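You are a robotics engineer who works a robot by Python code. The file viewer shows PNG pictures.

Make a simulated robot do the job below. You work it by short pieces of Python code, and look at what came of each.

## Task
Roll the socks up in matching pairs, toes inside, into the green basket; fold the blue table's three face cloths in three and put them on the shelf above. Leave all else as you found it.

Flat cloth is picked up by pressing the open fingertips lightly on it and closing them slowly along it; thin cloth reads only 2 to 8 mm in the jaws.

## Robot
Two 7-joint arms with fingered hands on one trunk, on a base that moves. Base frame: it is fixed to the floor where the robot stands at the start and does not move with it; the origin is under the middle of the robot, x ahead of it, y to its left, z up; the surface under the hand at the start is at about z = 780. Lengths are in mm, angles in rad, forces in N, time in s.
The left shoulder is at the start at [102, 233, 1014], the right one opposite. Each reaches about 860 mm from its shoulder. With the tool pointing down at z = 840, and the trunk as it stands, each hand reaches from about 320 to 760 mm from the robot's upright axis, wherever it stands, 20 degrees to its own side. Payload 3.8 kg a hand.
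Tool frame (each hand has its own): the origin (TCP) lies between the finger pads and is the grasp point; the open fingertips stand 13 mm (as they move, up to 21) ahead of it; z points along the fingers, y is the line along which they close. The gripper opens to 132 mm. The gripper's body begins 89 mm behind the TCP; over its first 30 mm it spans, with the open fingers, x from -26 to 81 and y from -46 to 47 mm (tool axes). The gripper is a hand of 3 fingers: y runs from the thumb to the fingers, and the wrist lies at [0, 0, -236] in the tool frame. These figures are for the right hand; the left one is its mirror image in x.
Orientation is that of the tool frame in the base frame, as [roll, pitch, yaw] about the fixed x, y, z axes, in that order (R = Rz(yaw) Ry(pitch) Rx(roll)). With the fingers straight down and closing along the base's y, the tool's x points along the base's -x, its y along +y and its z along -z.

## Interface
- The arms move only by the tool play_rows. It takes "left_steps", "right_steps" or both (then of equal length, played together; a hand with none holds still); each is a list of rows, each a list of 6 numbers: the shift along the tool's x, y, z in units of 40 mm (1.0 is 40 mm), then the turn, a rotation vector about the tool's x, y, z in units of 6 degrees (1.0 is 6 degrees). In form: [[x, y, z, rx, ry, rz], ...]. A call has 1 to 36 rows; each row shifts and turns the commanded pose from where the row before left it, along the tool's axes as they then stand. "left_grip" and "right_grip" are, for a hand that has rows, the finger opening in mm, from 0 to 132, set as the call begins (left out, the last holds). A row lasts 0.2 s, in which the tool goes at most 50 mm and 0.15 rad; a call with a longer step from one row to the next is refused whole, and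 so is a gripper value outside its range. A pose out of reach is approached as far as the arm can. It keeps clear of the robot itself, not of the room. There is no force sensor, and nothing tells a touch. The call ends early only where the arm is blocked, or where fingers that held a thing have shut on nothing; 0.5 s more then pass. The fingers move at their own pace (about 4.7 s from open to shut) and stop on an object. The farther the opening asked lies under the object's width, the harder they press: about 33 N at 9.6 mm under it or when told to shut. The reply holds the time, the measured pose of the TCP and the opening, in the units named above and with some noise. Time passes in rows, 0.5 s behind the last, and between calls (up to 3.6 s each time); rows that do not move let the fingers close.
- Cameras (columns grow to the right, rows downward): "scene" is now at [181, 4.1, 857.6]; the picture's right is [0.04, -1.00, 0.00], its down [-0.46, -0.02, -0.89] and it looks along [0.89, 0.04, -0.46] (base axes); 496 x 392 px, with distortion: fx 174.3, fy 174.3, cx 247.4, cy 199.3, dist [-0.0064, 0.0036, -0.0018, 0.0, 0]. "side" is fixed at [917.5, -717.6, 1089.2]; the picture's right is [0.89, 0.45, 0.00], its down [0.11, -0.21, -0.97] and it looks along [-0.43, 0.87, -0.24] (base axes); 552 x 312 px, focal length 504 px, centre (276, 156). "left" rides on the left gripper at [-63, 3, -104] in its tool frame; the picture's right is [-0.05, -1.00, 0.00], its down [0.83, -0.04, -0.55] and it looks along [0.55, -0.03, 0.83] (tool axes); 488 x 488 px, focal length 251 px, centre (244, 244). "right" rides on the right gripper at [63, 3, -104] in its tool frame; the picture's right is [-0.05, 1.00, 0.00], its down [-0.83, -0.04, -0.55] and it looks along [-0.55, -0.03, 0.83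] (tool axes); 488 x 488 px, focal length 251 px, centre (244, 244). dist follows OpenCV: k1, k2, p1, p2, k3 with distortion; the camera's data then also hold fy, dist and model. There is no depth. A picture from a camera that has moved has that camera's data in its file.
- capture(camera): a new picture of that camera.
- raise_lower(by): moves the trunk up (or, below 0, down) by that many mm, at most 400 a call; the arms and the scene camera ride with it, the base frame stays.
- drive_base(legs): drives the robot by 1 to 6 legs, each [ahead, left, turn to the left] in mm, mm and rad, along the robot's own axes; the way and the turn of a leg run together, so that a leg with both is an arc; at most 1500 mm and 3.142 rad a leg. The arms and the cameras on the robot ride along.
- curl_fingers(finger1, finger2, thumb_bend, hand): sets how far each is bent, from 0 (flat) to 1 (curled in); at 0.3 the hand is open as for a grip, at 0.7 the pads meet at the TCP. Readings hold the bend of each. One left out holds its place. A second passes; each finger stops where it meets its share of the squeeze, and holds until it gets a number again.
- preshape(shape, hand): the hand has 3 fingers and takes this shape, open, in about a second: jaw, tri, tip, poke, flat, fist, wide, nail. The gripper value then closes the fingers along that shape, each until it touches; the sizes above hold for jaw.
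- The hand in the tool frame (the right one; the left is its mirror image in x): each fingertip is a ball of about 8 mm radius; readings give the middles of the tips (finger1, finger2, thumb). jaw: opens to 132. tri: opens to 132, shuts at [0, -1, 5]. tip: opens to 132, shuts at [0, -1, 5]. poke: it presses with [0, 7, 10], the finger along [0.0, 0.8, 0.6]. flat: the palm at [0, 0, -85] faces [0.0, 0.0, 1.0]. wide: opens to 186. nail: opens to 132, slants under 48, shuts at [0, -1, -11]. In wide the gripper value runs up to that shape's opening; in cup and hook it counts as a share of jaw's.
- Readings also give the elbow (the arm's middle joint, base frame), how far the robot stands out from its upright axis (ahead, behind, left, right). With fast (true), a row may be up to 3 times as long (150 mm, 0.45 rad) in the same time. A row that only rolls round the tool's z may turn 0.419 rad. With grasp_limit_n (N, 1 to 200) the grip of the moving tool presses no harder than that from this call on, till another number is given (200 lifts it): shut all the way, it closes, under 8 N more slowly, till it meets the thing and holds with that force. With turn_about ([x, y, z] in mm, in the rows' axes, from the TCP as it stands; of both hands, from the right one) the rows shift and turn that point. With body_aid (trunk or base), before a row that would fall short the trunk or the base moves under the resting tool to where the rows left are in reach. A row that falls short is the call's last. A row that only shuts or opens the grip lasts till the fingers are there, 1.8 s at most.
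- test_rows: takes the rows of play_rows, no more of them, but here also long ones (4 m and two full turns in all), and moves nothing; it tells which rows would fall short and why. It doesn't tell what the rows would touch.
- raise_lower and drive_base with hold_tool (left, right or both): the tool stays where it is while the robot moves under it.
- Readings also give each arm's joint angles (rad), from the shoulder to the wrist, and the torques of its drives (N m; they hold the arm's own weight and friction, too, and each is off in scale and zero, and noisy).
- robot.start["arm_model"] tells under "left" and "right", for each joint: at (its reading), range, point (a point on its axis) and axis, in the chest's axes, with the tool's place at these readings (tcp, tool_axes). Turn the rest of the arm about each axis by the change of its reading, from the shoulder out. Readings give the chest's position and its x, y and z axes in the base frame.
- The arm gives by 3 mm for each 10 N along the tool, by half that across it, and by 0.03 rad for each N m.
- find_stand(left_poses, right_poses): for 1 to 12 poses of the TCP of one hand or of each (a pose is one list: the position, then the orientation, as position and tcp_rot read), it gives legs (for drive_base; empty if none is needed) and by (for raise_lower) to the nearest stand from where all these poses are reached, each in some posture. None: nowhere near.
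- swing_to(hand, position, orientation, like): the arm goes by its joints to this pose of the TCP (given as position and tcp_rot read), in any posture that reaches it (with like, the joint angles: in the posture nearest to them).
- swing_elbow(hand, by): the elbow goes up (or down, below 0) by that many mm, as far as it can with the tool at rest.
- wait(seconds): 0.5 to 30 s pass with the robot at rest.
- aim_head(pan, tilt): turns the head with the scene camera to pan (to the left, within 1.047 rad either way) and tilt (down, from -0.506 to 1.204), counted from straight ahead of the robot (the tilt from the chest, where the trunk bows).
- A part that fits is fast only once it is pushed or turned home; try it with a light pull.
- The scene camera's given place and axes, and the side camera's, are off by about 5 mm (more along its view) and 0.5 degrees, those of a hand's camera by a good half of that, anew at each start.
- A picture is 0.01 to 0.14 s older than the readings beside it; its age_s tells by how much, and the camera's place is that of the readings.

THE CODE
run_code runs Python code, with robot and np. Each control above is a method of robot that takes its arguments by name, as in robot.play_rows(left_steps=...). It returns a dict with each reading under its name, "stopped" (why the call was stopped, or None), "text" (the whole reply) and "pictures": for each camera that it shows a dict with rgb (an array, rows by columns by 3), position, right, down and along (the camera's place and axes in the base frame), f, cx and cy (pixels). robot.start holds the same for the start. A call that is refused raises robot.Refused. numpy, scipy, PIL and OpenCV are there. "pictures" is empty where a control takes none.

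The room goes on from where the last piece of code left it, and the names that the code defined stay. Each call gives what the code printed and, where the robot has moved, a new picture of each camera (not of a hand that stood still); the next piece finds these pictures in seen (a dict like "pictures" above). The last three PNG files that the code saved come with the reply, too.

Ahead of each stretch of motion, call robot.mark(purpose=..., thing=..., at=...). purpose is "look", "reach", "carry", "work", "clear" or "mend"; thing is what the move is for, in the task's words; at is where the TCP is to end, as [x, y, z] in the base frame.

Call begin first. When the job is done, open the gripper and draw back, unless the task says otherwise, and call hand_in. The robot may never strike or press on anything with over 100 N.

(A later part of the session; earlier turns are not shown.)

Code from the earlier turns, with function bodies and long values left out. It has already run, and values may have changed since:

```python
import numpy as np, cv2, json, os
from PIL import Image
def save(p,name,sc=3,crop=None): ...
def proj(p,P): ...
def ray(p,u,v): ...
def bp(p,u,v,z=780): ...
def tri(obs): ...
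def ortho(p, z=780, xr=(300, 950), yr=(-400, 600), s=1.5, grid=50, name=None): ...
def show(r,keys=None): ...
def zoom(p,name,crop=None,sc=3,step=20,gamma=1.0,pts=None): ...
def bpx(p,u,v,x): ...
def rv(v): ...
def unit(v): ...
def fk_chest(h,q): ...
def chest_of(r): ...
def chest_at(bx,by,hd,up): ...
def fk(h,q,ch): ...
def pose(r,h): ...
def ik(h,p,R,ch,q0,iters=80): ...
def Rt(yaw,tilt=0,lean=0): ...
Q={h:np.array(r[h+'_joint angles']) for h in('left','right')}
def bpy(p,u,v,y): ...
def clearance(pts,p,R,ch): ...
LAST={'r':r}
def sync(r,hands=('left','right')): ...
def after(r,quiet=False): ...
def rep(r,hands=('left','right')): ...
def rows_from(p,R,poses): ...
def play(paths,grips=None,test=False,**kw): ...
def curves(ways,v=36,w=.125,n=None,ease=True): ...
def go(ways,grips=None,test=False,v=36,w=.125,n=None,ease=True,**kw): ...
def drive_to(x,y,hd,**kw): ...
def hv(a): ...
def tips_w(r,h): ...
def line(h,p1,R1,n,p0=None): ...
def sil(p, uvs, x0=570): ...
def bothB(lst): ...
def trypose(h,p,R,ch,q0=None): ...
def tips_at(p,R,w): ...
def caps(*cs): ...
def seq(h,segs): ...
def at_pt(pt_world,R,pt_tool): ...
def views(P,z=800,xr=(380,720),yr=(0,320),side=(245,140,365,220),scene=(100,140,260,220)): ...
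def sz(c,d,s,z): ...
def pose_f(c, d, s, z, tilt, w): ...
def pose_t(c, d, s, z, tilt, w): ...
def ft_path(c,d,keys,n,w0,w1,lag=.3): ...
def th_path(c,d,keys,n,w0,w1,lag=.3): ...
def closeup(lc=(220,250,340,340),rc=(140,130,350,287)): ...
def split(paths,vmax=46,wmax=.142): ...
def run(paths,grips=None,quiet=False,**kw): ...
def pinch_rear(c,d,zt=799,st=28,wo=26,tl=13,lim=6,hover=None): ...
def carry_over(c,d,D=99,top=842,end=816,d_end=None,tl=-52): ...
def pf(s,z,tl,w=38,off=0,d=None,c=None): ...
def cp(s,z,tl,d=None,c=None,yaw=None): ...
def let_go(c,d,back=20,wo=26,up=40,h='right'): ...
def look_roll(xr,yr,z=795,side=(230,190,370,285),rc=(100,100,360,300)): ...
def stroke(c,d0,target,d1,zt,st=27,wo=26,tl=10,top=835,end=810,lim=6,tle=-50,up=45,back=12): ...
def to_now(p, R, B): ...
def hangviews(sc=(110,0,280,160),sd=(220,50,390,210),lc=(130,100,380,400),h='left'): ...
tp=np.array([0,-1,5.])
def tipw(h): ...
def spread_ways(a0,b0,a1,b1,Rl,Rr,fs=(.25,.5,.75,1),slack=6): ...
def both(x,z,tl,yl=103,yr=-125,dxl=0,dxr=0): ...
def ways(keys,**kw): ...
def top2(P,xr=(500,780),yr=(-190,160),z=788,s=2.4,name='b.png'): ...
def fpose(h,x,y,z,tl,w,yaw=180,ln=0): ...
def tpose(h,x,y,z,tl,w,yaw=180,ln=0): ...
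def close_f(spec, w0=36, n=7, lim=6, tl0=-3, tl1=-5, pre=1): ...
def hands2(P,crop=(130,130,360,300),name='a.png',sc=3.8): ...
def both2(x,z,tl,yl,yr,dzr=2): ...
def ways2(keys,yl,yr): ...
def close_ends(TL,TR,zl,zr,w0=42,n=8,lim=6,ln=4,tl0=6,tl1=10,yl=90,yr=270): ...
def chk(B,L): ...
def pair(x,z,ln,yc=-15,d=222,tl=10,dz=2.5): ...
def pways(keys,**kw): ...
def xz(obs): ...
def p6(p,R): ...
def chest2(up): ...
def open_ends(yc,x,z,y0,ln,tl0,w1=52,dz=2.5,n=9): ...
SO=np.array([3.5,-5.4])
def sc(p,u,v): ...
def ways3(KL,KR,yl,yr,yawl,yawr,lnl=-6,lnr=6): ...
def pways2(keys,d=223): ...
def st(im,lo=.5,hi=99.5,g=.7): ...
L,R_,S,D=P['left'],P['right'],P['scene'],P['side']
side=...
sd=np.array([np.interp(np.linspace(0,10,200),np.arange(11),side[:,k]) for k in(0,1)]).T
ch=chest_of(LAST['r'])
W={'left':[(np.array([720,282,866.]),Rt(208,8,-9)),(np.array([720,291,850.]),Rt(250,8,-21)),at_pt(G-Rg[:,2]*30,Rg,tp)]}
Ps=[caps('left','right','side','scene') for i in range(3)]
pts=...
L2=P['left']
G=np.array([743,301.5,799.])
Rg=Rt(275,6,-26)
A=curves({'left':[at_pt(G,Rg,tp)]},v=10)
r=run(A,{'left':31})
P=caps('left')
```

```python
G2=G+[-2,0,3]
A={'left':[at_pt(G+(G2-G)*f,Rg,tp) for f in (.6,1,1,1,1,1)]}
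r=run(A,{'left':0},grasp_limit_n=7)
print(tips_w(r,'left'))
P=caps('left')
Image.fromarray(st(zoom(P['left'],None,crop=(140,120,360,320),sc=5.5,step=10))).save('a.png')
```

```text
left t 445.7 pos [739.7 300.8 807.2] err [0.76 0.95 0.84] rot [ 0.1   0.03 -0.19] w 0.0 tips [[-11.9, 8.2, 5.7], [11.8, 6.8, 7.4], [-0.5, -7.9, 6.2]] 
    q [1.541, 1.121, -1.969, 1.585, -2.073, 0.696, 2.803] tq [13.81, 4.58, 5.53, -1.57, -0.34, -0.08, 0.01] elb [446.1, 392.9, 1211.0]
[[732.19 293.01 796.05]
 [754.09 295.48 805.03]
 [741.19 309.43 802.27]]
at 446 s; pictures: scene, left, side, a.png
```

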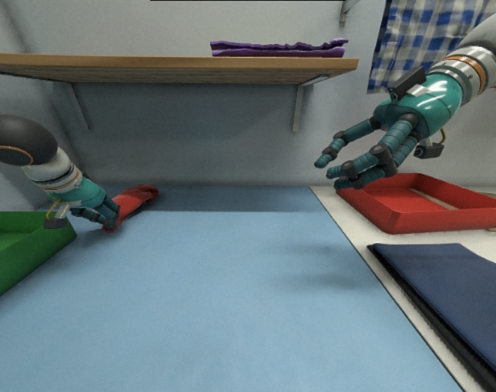

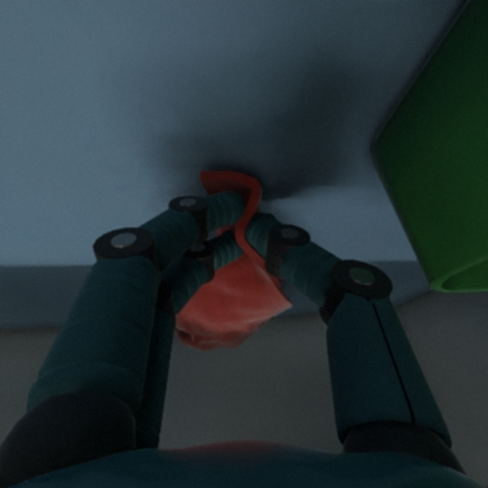

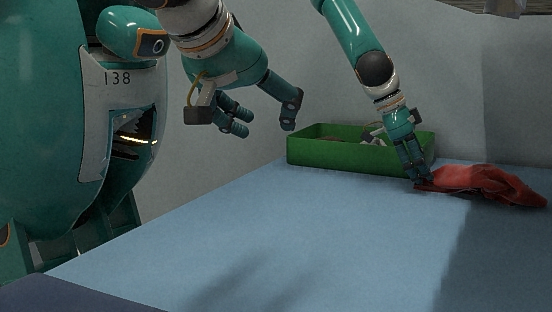

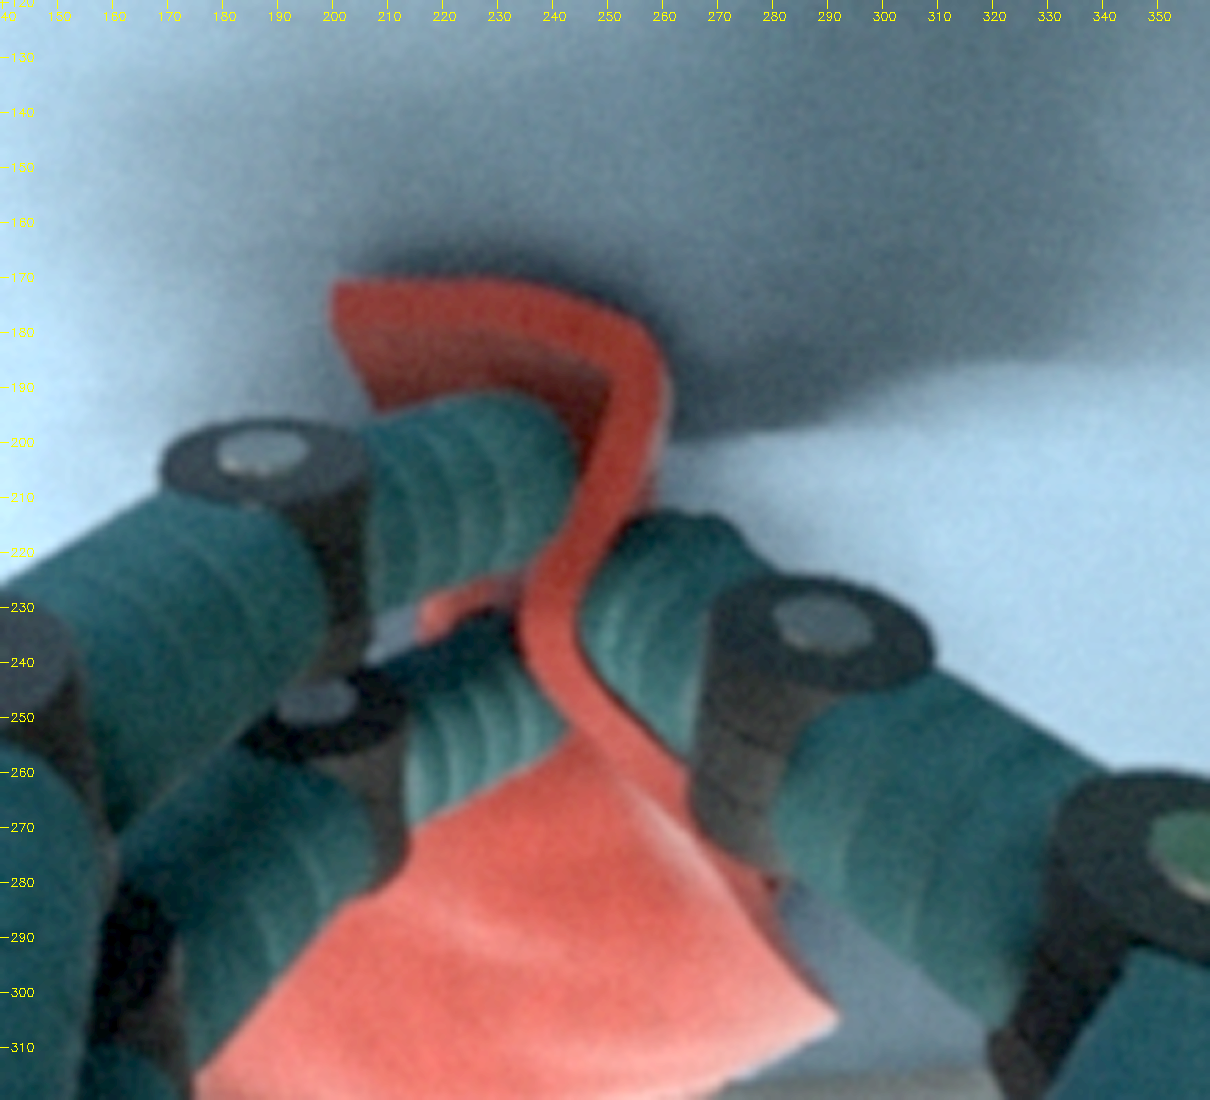

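```python
robot.mark(purpose='carry',thing='red face cloth',at=[645,25,1170])
W={'left':[at_pt(G2+[0,-2,14],Rg,tp),at_pt(G2+[-5,-18,55],Rt(268,8,-22),tp),at_pt([722,250,905],Rt(250,10,-17),tp)]}
A=curves(W,v=17,w=.1)
print(len(A['left']))
r=run(A)
P=caps('left','side','scene')
Image.fromarray(np.hstack([st(zoom(P['left'],None,crop=(120,100,380,360),sc=3.2,step=20)),st(zoom(P['side'],None,crop=(372,90,532,220),sc=6.4,step=10))])).save('a.png')
```

```text
9
left t 447.9 pos [720.3 249.1 910.9] err [0.29 0.31 1.36] rot [-0.06 -0.11  0.07] w 0.0 tips [[-11.8, 5.8, 5.9], [11.9, 5.6, 6.2], [0.3, -7.1, 5.0]] 
    q [1.782, 1.203, -1.948, 1.728, -1.693, 0.867, 2.157] tq [13.86, 3.15, 6.35, -1.61, -0.22, -0.27, -0.02] elb [433.0, 393.9, 1277.0]
at 448 s; pictures: scene, left, side, a.png
```

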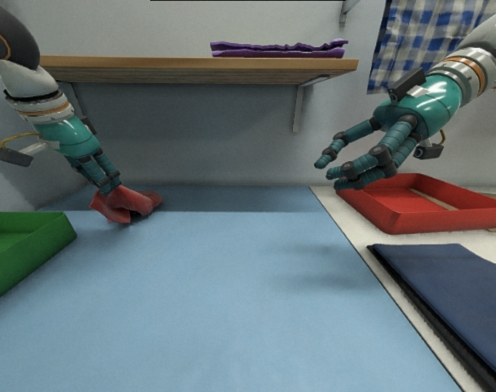

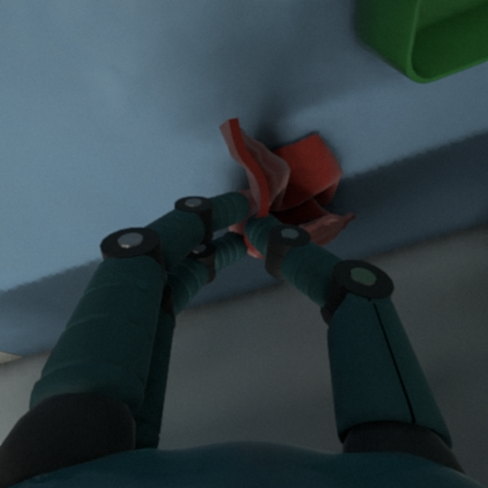

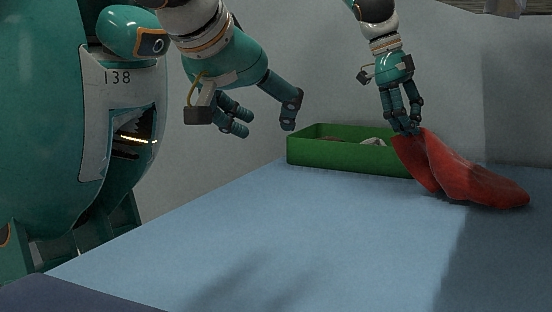

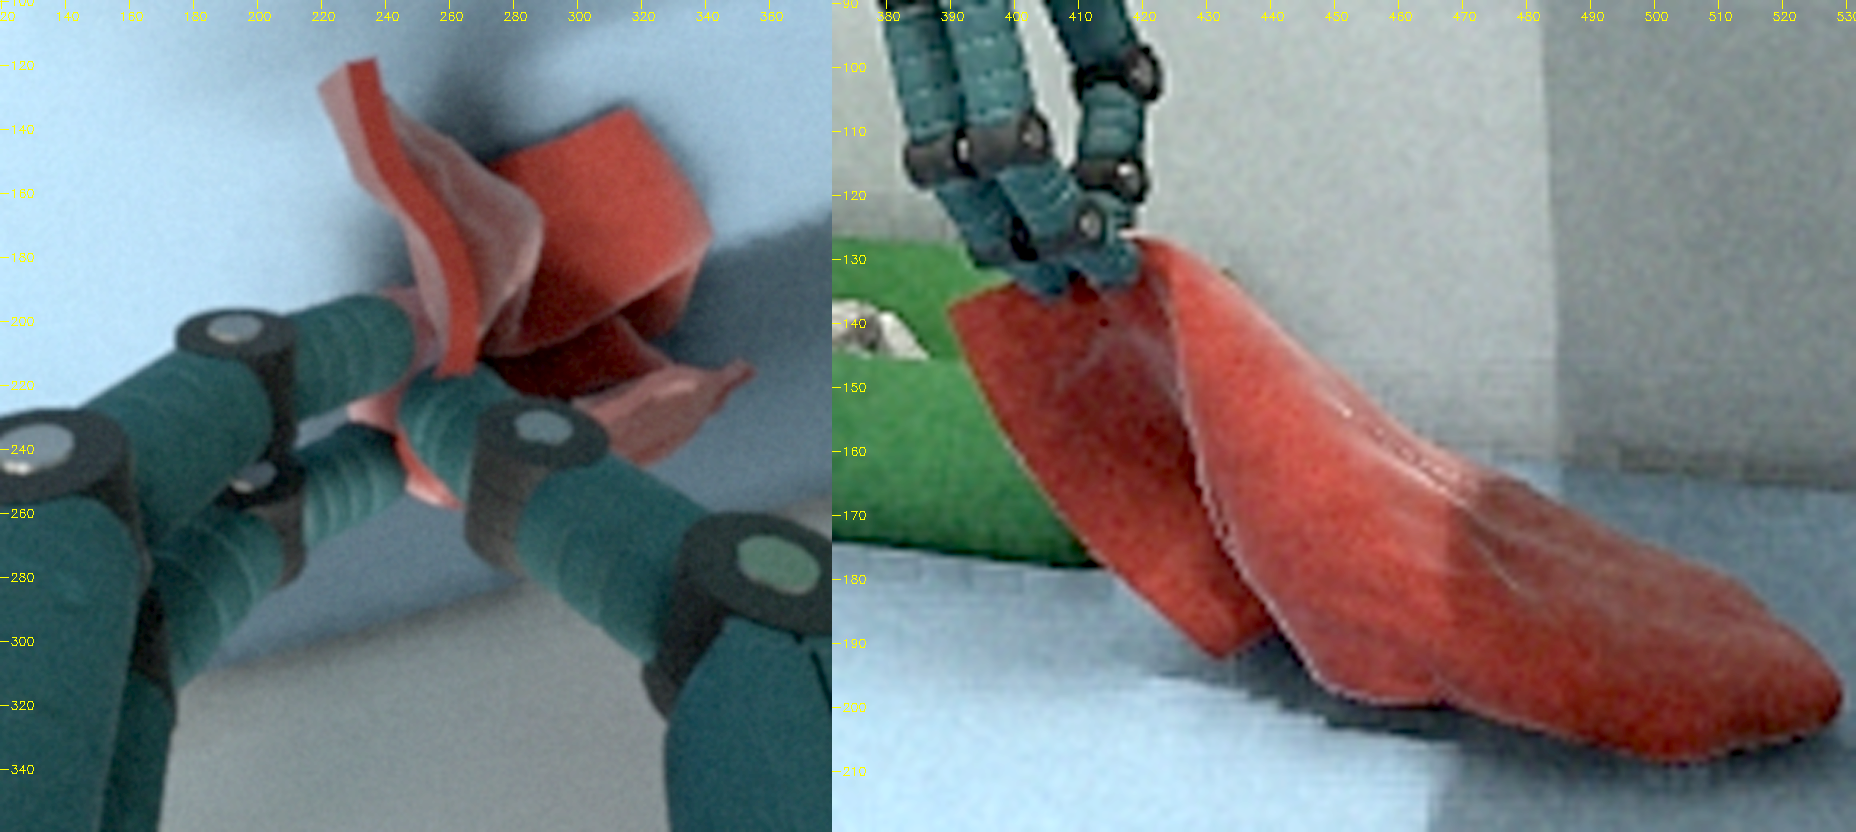

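```python
W={'left':[at_pt([690,180,985],Rt(222,16,-12),tp),at_pt([660,90,1090],Rt(195,21,-8),tp),at_pt([648,35,1165],Rt(178,24,-6),tp)]}
A=curves(W,v=26,w=.12)
print(len(A['left']))
r=run(A)
robot.wait(seconds=0.5) if False else None
P=hangviews(sc=(130,10,300,230),sd=(220,0,420,220),lc=(110,80,400,380))
zoom(seen['right'] if False else caps('right')['right'],'c.png',sc=2.4,gamma=.55)
```

```text
15
left t 451.6 pos [ 646.3   35.6 1169.9] err [ 1.22 -0.02  0.76] rot [-0.37 -0.07  0.07] w 0.0 tips [[-11.9, 7.4, 6.3], [12.2, 4.5, 5.5], [0.3, -7.1, 5.0]] 
    q [2.283, 1.094, -1.656, 1.902, -1.306, 1.216, 1.197] tq [11.51, 1.71, 6.47, -3.69, -0.34, -0.22, -0.04] elb [415.9, 329.1, 1396.9]
at 454 s; pictures: scene, left, side, a.png, b.png, c.png
```

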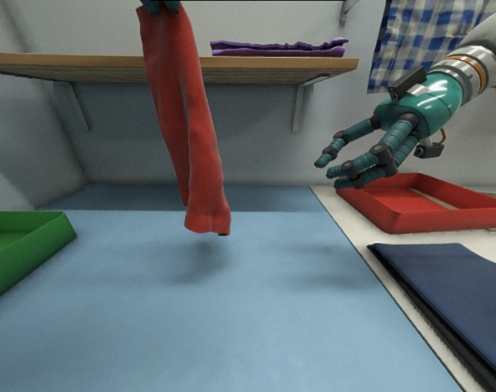

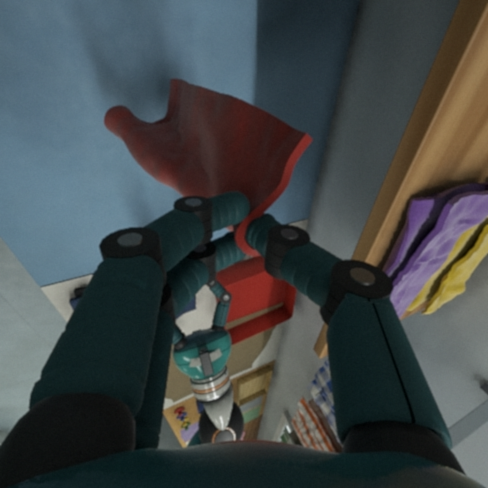

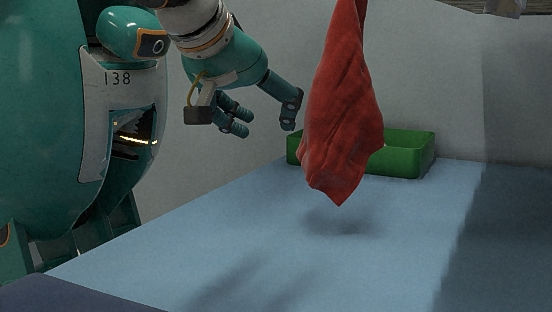

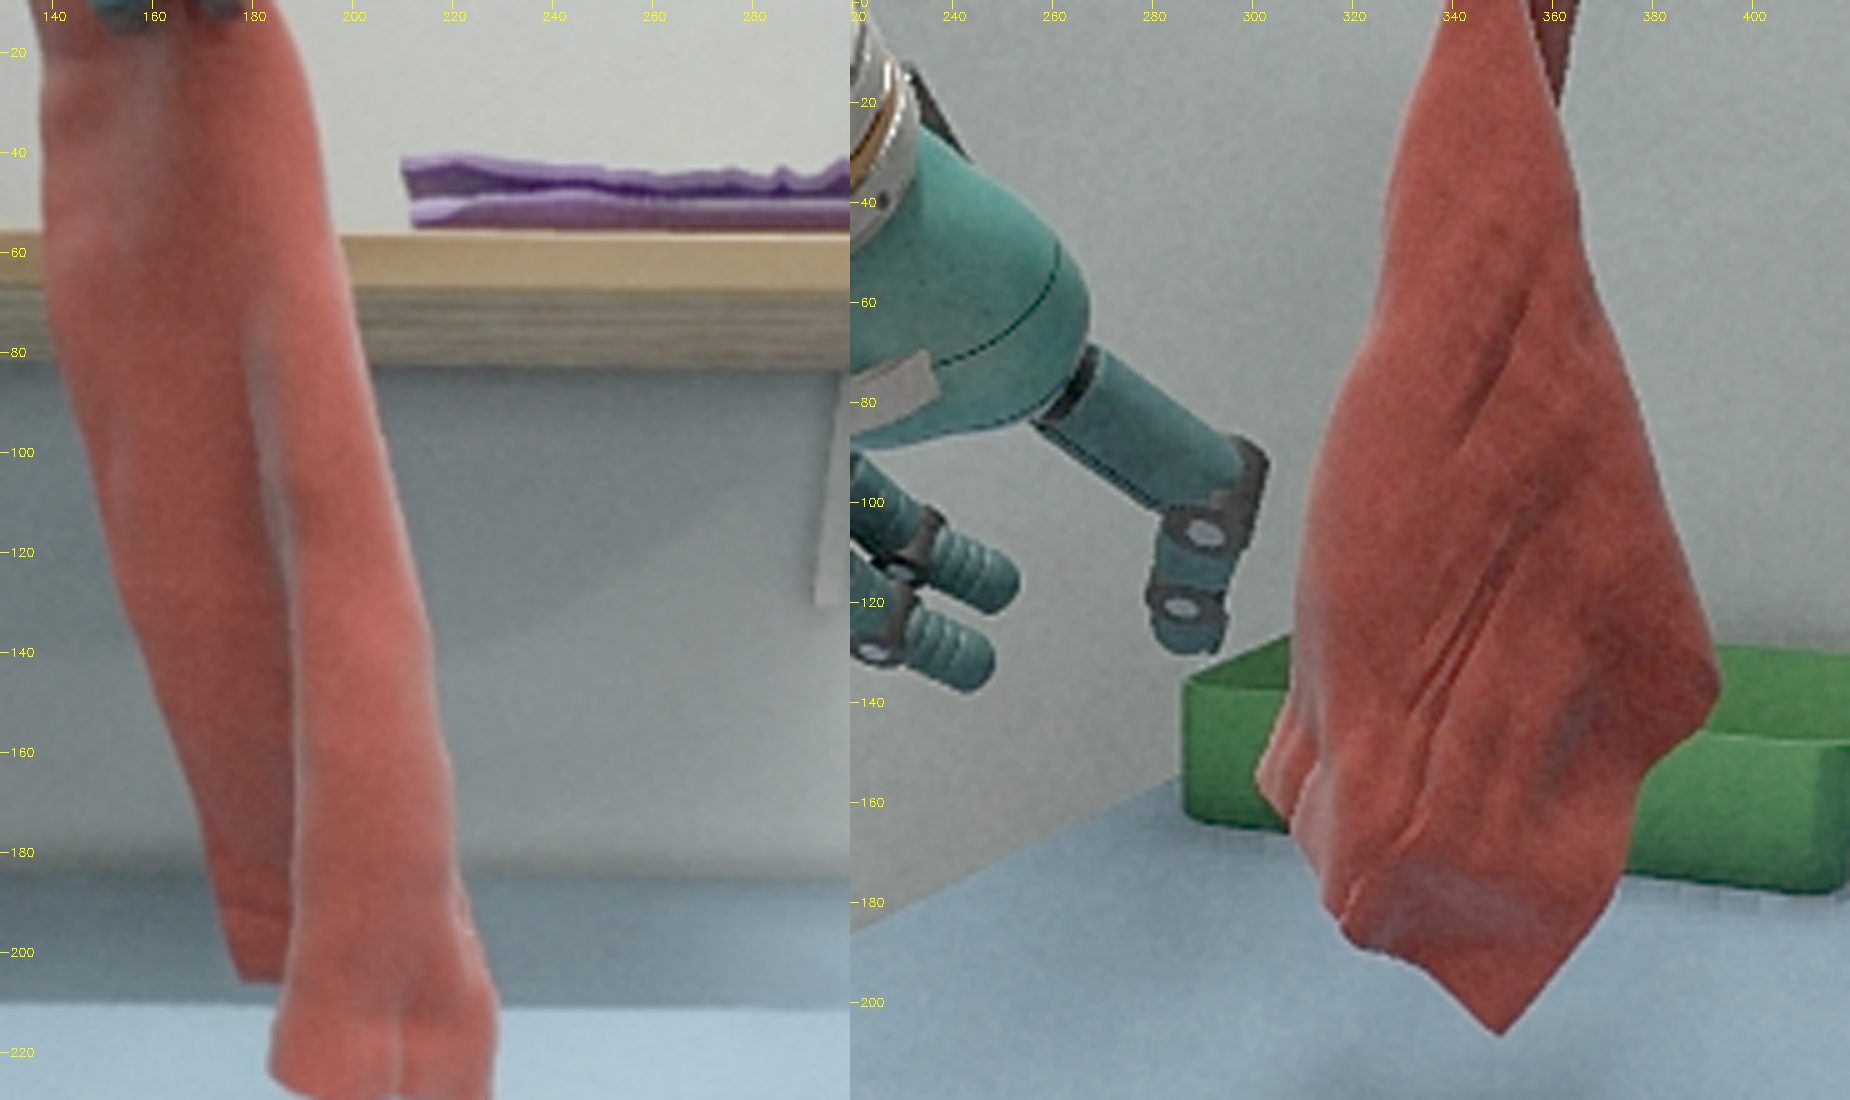

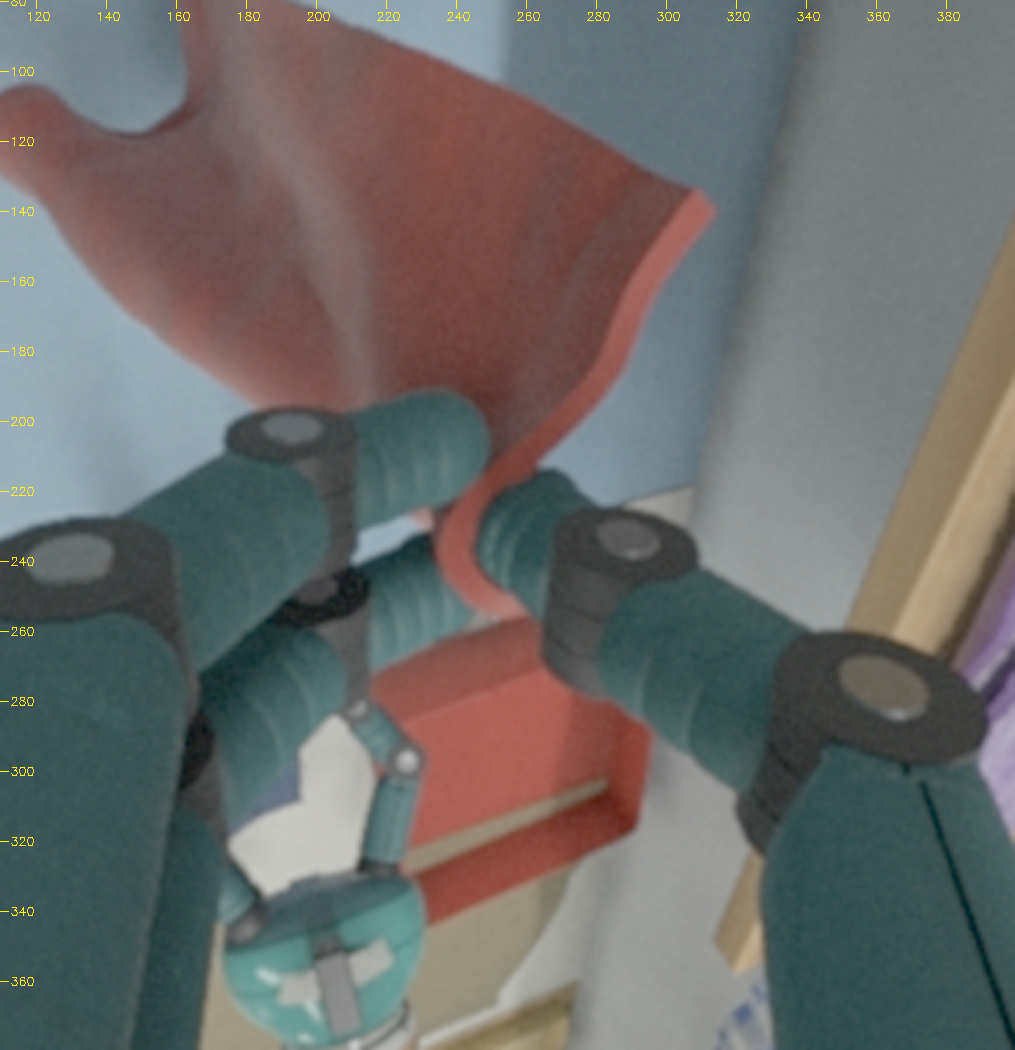

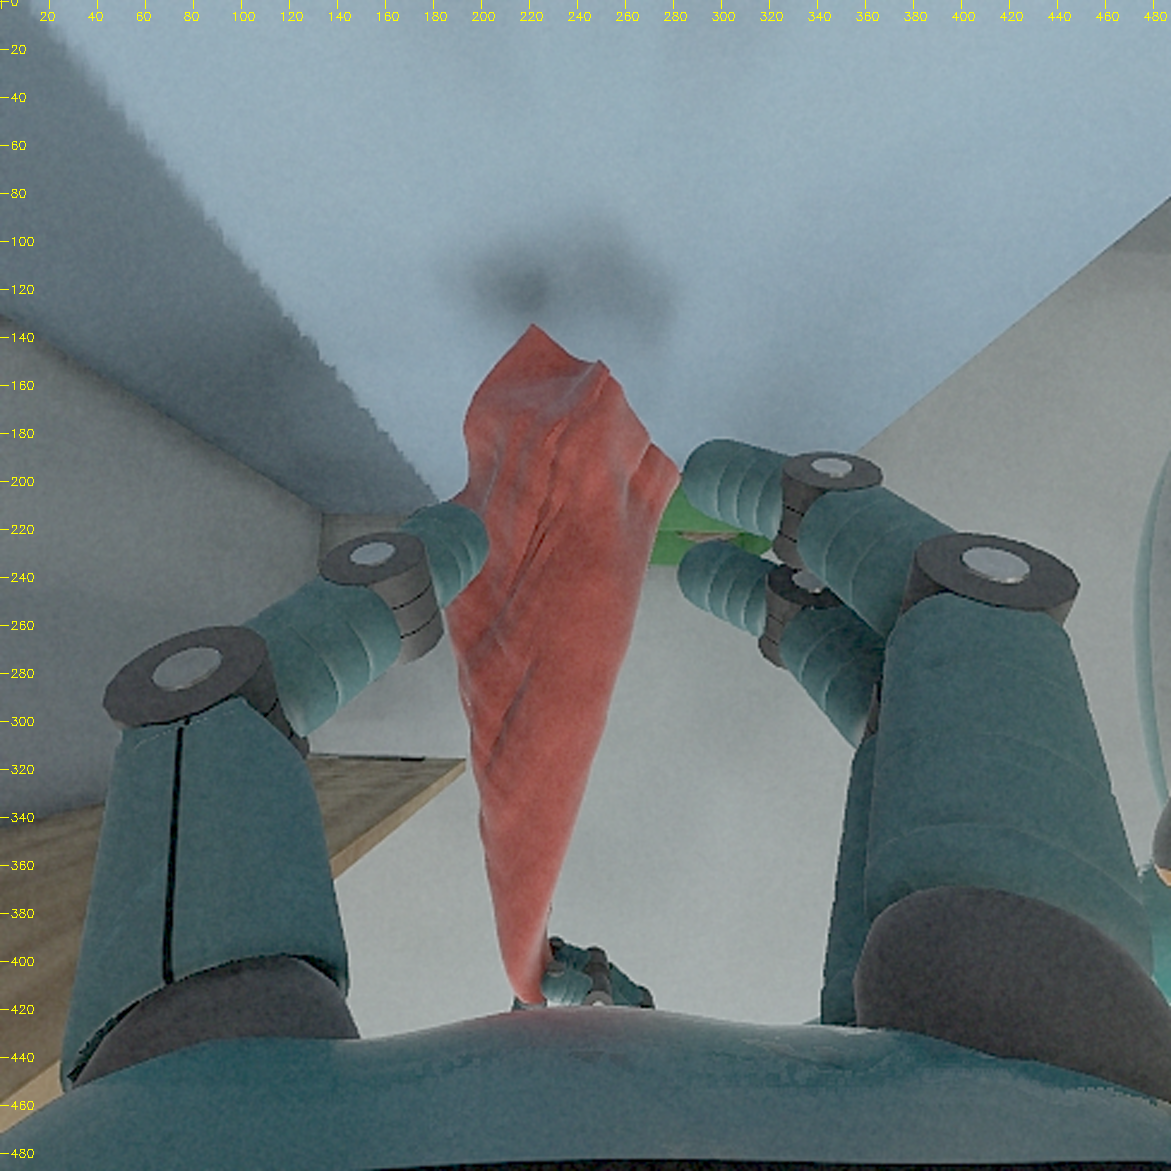

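```python
Ps=[caps('left','right','side','scene') for i in range(3)]
P={c:dict(Ps[0][c],rgb=np.mean([p[c]['rgb'] for p in Ps],0).astype(np.uint8)) for c in Ps[0]}
L,R_,S,D=P['left'],P['right'],P['scene'],P['side']
Image.fromarray(np.hstack([st(zoom(S,None,crop=(160,130,250,245),sc=8,step=10)),st(zoom(D,None,crop=(290,100,405,215),sc=8,step=10))])).save('a.png')
Image.fromarray(np.hstack([st(zoom(R_,None,crop=(150,120,300,290),sc=5.5,step=10)),st(zoom(L,None,crop=(90,60,260,230),sc=5.5,step=10))])).save('b.png')
print('low',tri([(R_,221,135),(D,349.5,206)]))
for nm,o in [('cornerB',[(L,176,80),sc(S,178,205)])]: print(nm,tri(o))
for y in (-40,-20,0,20,40):
    X=bpy(D,393.5,137,y);print(X,'right',proj(R_,X),'scene',proj(S,X)-SO,'left',proj(L,X))
```

```text
low (array([676.64,  24.37, 816.12]), [3.749149271552126, 3.749149271552057])
cornerB (array([671.96,  66.84, 907.23]), [2.6617020209185767, 2.6617020209184137])
[758.57 -40.   952.01] right [132.87 219.35] scene [236.73 168.04] left [253.97 169.28]
[753.88 -20.   947.96] right [144.78 220.14] scene [227.6  170.46] left [250.3  154.78]
[749.19   0.   943.91] right [155.14 220.82] scene [218.37 172.91] left [246.38 139.28]
[744.5   20.   939.86] right [164.24 221.42] scene [209.05 175.38] left [242.18 122.66]
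[739.81  40.   935.81] right [172.28 221.95] scene [199.62 177.88] left [237.67 104.8 ]
at 457 s; pictures: a.png, b.png
```

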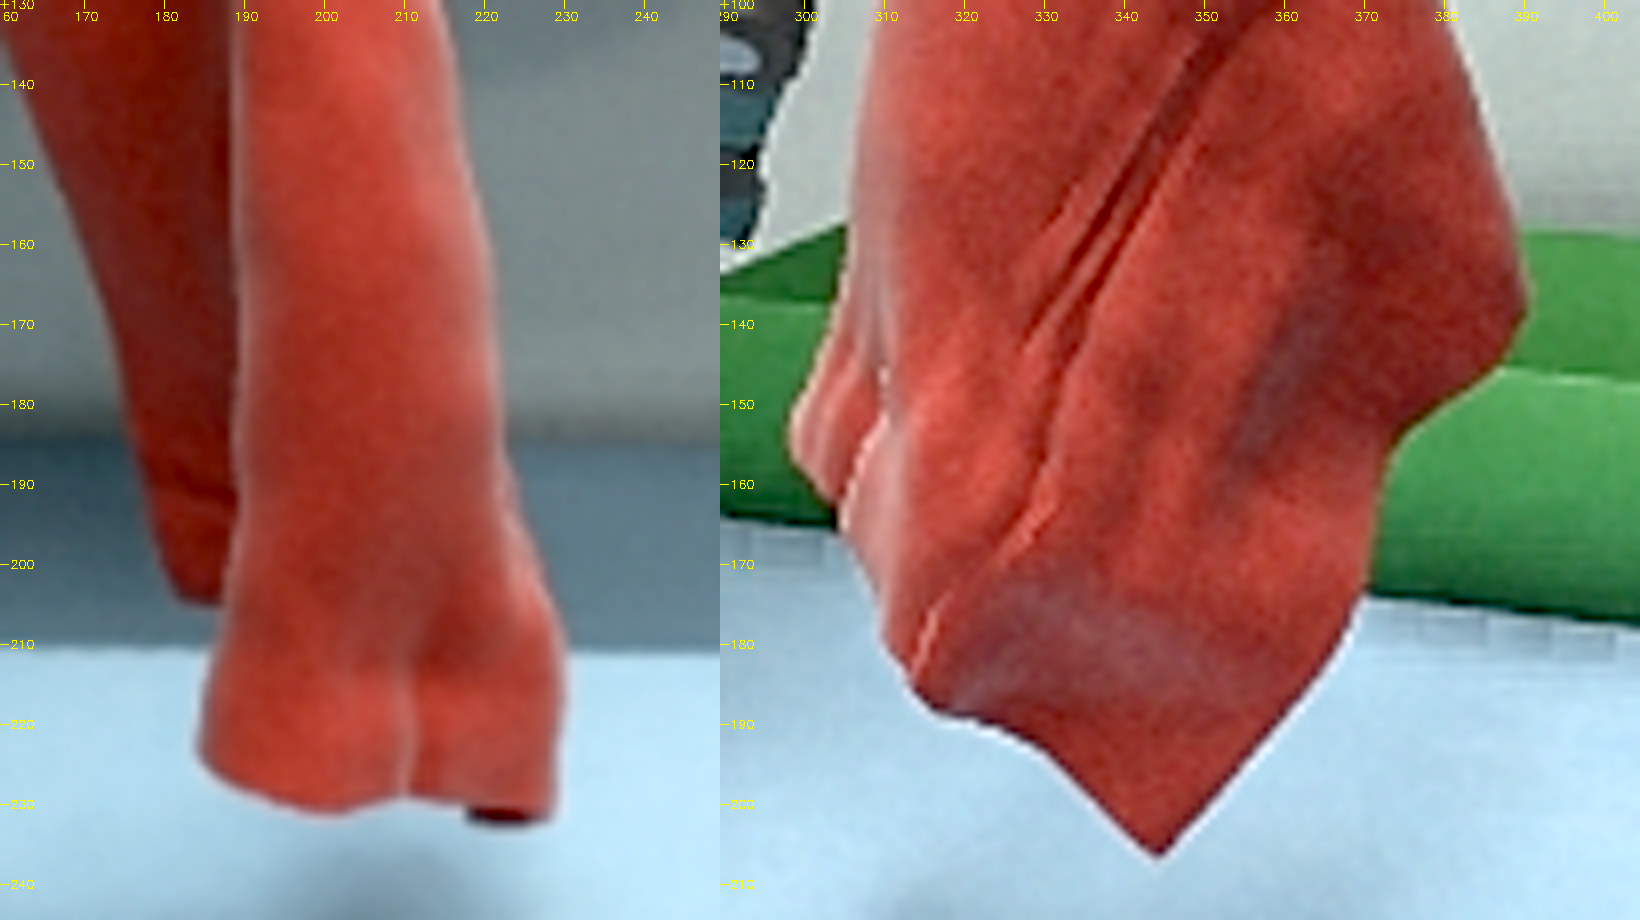

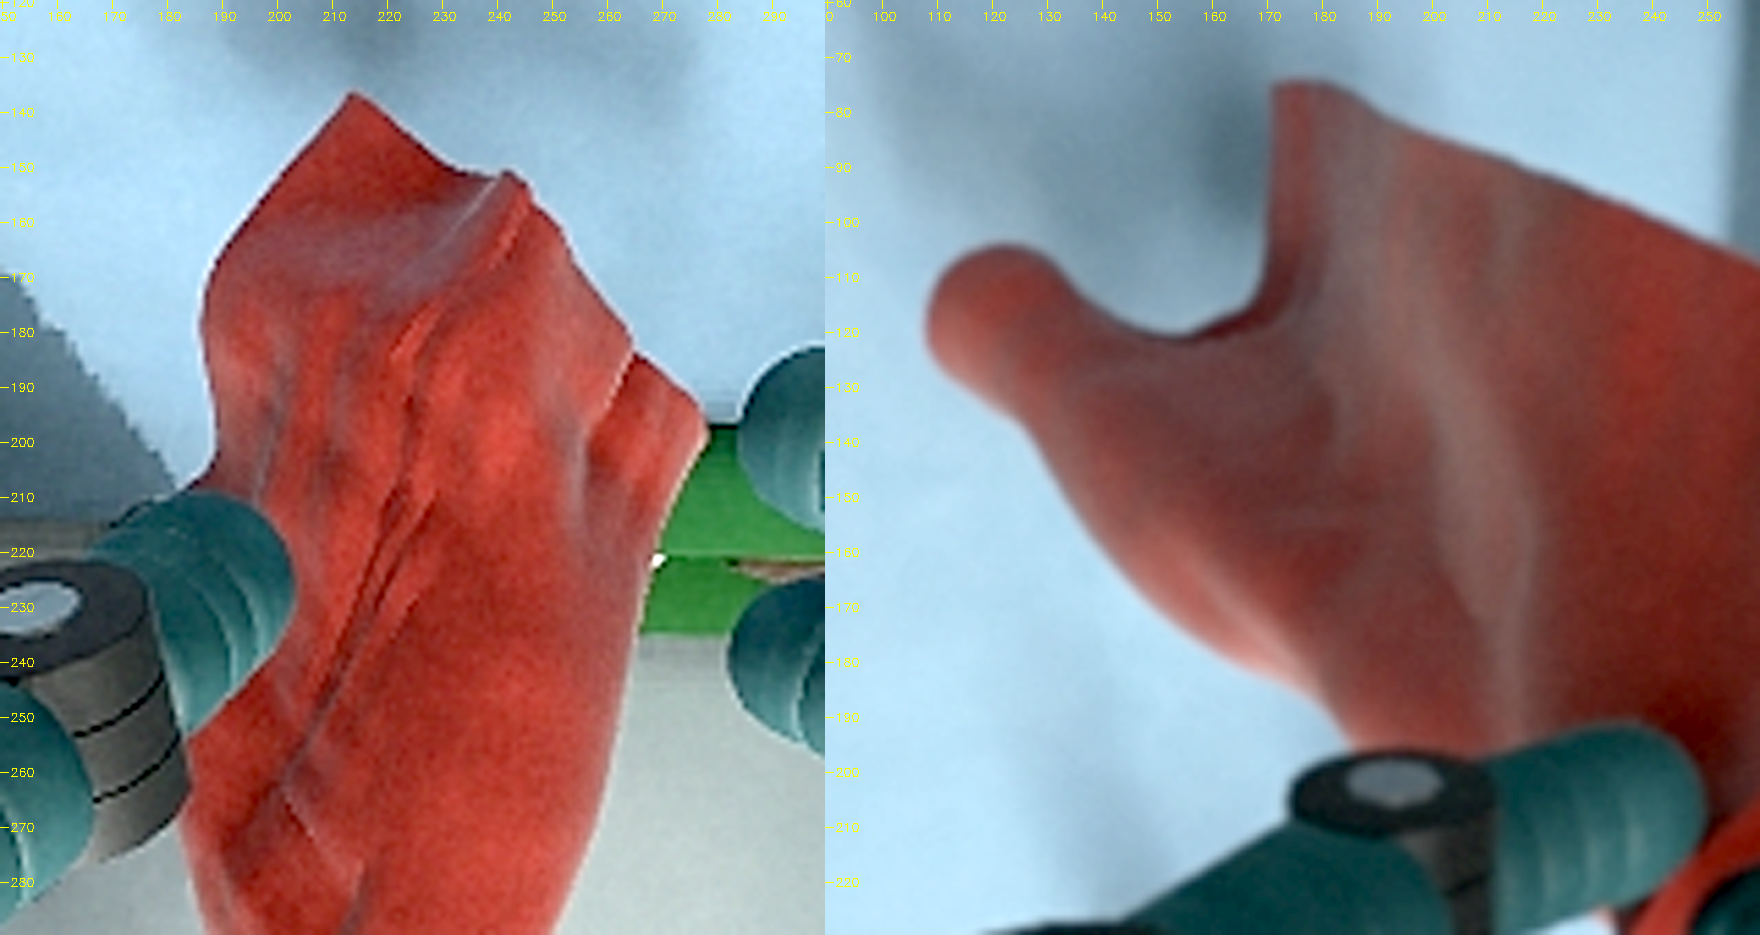

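```python
robot.mark(purpose='carry',thing='red face cloth',at=[648,35,1185])
W={'left':[at_pt([648,35,1175],Rt(130,14,14),tp),at_pt([648,35,1182],Rt(80,-4,24),tp)]}
A=curves(W,v=26,w=.125)
print(len(A['left']))
r=run(A)
def avg(cs=('left','right','side','scene'),n=2):
    Ps=[caps(*cs) for i in range(n)]
    return {c:dict(Ps[-1][c],rgb=np.mean([p[c]['rgb'] for p in Ps],0).astype(np.uint8)) for c in Ps[0]}
P=avg(n=1)
L,R_,S,D=P['left'],P['right'],P['scene'],P['side']
Image.fromarray(np.hstack([st(zoom(S,None,crop=(110,0,280,240),sc=4.5,step=10)),st(zoom(D,None,crop=(250,0,430,240),sc=4.5,step=10))])).save('a.png')
Image.fromarray(np.hstack([st(zoom(R_,None,crop=(130,110,370,430),sc=3.3,step=20)),st(zoom(L,None,crop=(110,60,410,380),sc=3.3,step=20))])).save('b.png')
```

```text
16
left t 460.7 pos [ 646.9   36.3 1186.9] err [0.78 0.28 0.27] rot [ 0.1  -0.01 -0.  ] w 0.0 tips [[-11.9, 7.4, 6.3], [12.2, 4.5, 5.5], [0.0, -6.8, 5.3]] 
    q [2.238, 1.028, -1.532, 1.847, -1.365, 1.408, -0.482] tq [12.03, 1.52, 6.35, -3.84, -0.51, -0.21, 0.01] elb [431.0, 312.1, 1392.0]
at 461 s; pictures: scene, left, side, a.png, b.png
```

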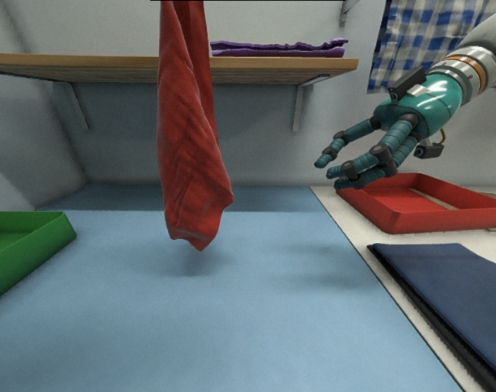

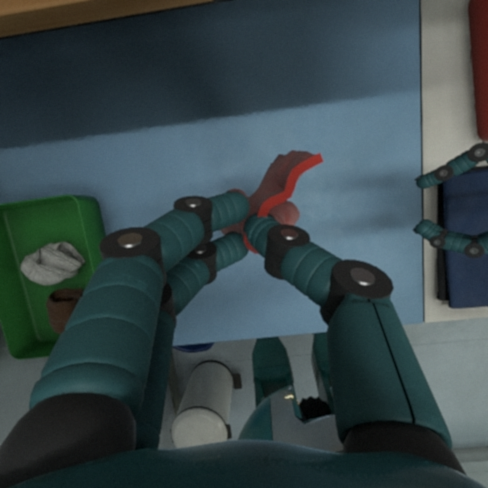

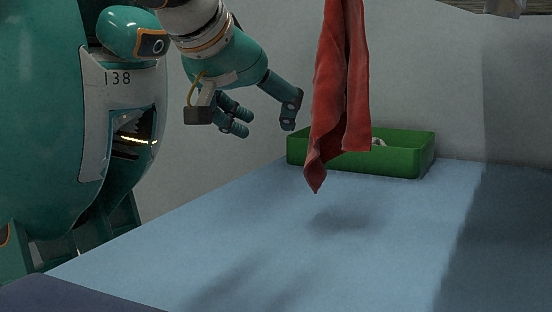

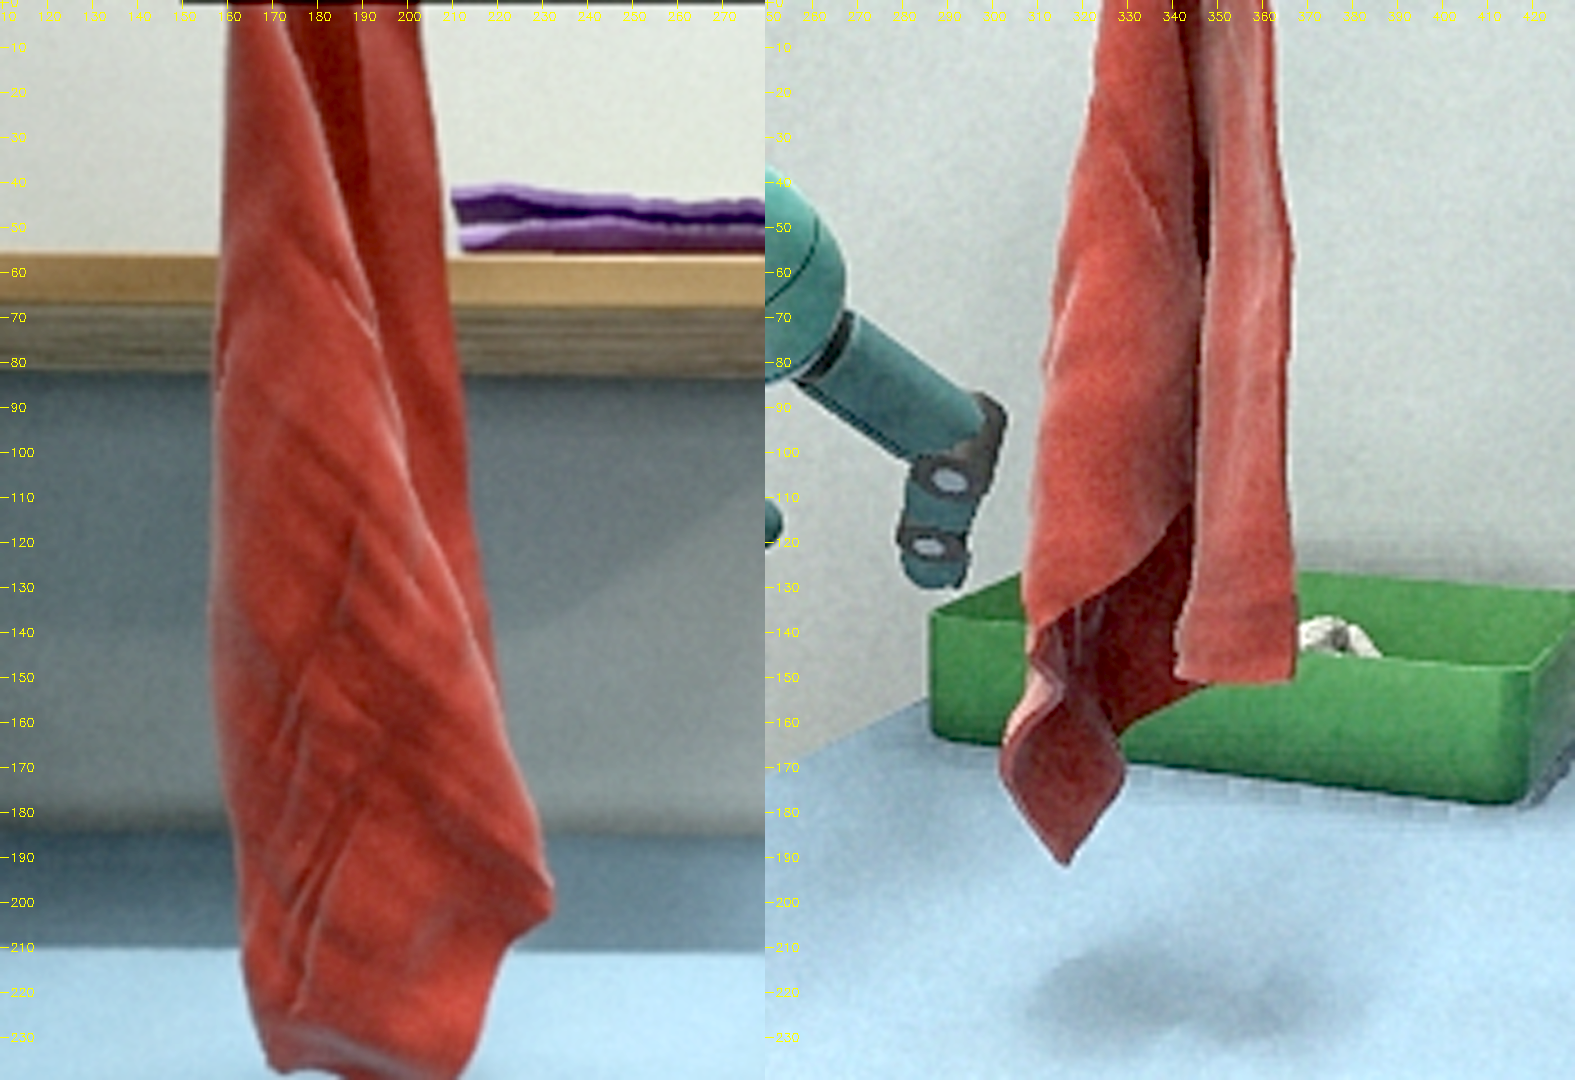

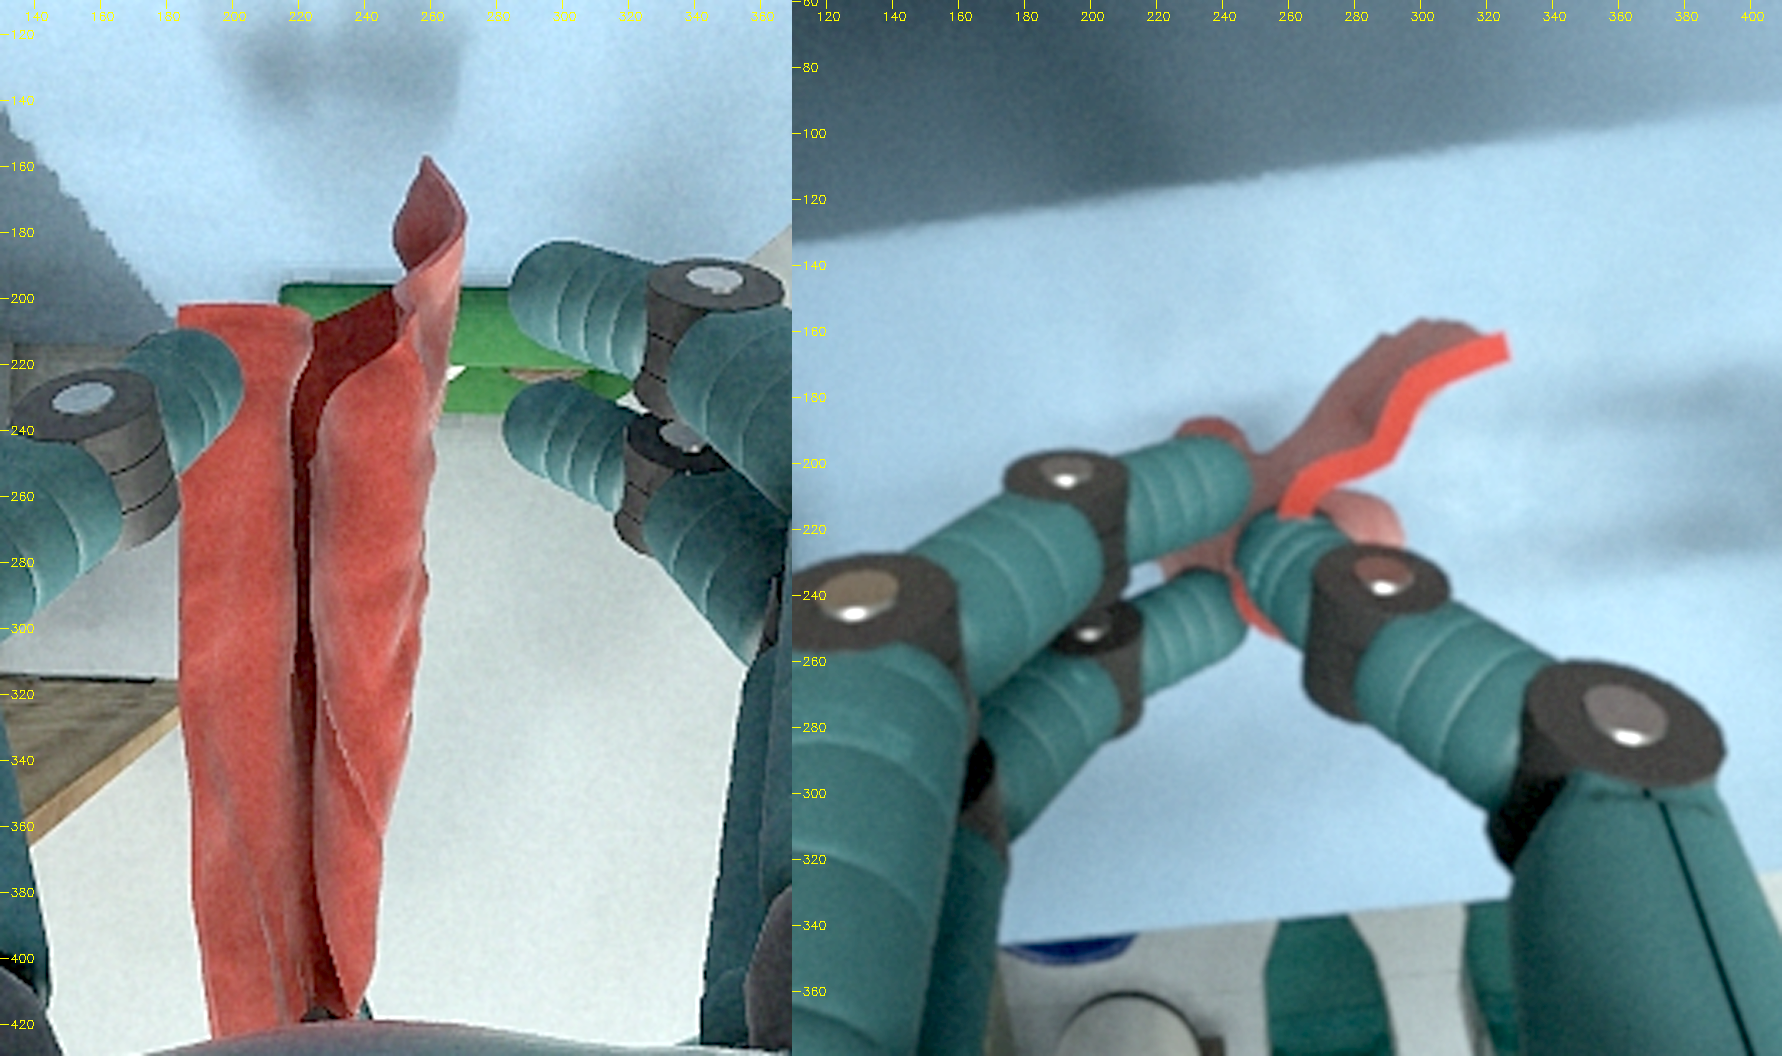

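```python
for i in range(3): P=avg(n=1)
L,R_,S,D=P['left'],P['right'],P['scene'],P['side']
Image.fromarray(np.hstack([st(zoom(R_,None,crop=(160,145,290,275),sc=6.5,step=10)),st(zoom(D,None,crop=(285,75,415,205),sc=6.5,step=10))])).save('a.png')
ch=chest_of(LAST['r'])
for p,Rr in [([648,45,1185],Rt(0,-20,15)),([648,45,1185],Rt(-10,-20,25)),([648,45,1185],Rt(-20,-20,25)),([735,60,1030],Rt(0,-20,60)),([735,60,1030],Rt(0,-28,60)),([580,60,860],Rt(0,-10,60)),([620,60,815],rv([0,.6,0])@Rt(0,0,60)),([620,60,815],rv([0,.6,0])@Rt(0,0,50))]:
    o=trypose('left',p,Rr,ch,Q['left']+np.array([0,0,0,0,0,0,-1.5]));print(p,np.round(o[0],2),round(o[1],1),np.round(o[2]))
```

```text
[648, 45, 1185] [ 2.07  1.17 -1.39  1.85 -1.26  1.29 -2.03] 0.0 250.0
[648, 45, 1185] [ 1.86  1.24 -1.2   1.81 -1.13  1.23 -2.37] 0.0 261.0
[648, 45, 1185] [ 1.74  1.18 -1.05  1.72 -1.1   1.34 -2.57] 0.0 269.0
[735, 60, 1030] [ 0.91  0.78 -0.35  1.44 -1.32  1.25 -2.87] 0.0 236.0
[735, 60, 1030] [ 0.84  0.74 -0.26  1.52 -1.41  1.23 -2.95] 0.0 228.0
[580, 60, 860] [ 0.38  0.8  -0.38  1.81 -1.4   1.09 -2.88] 0.0 206.0
[620, 60, 815] [ 0.83  0.71 -0.8   1.05 -0.94  1.41 -2.69] 0.0 214.0
[620, 60, 815] [ 0.96  0.73 -0.98  1.05 -0.95  1.42 -2.65] 0.0 221.0
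at 464 s; pictures: a.png
```

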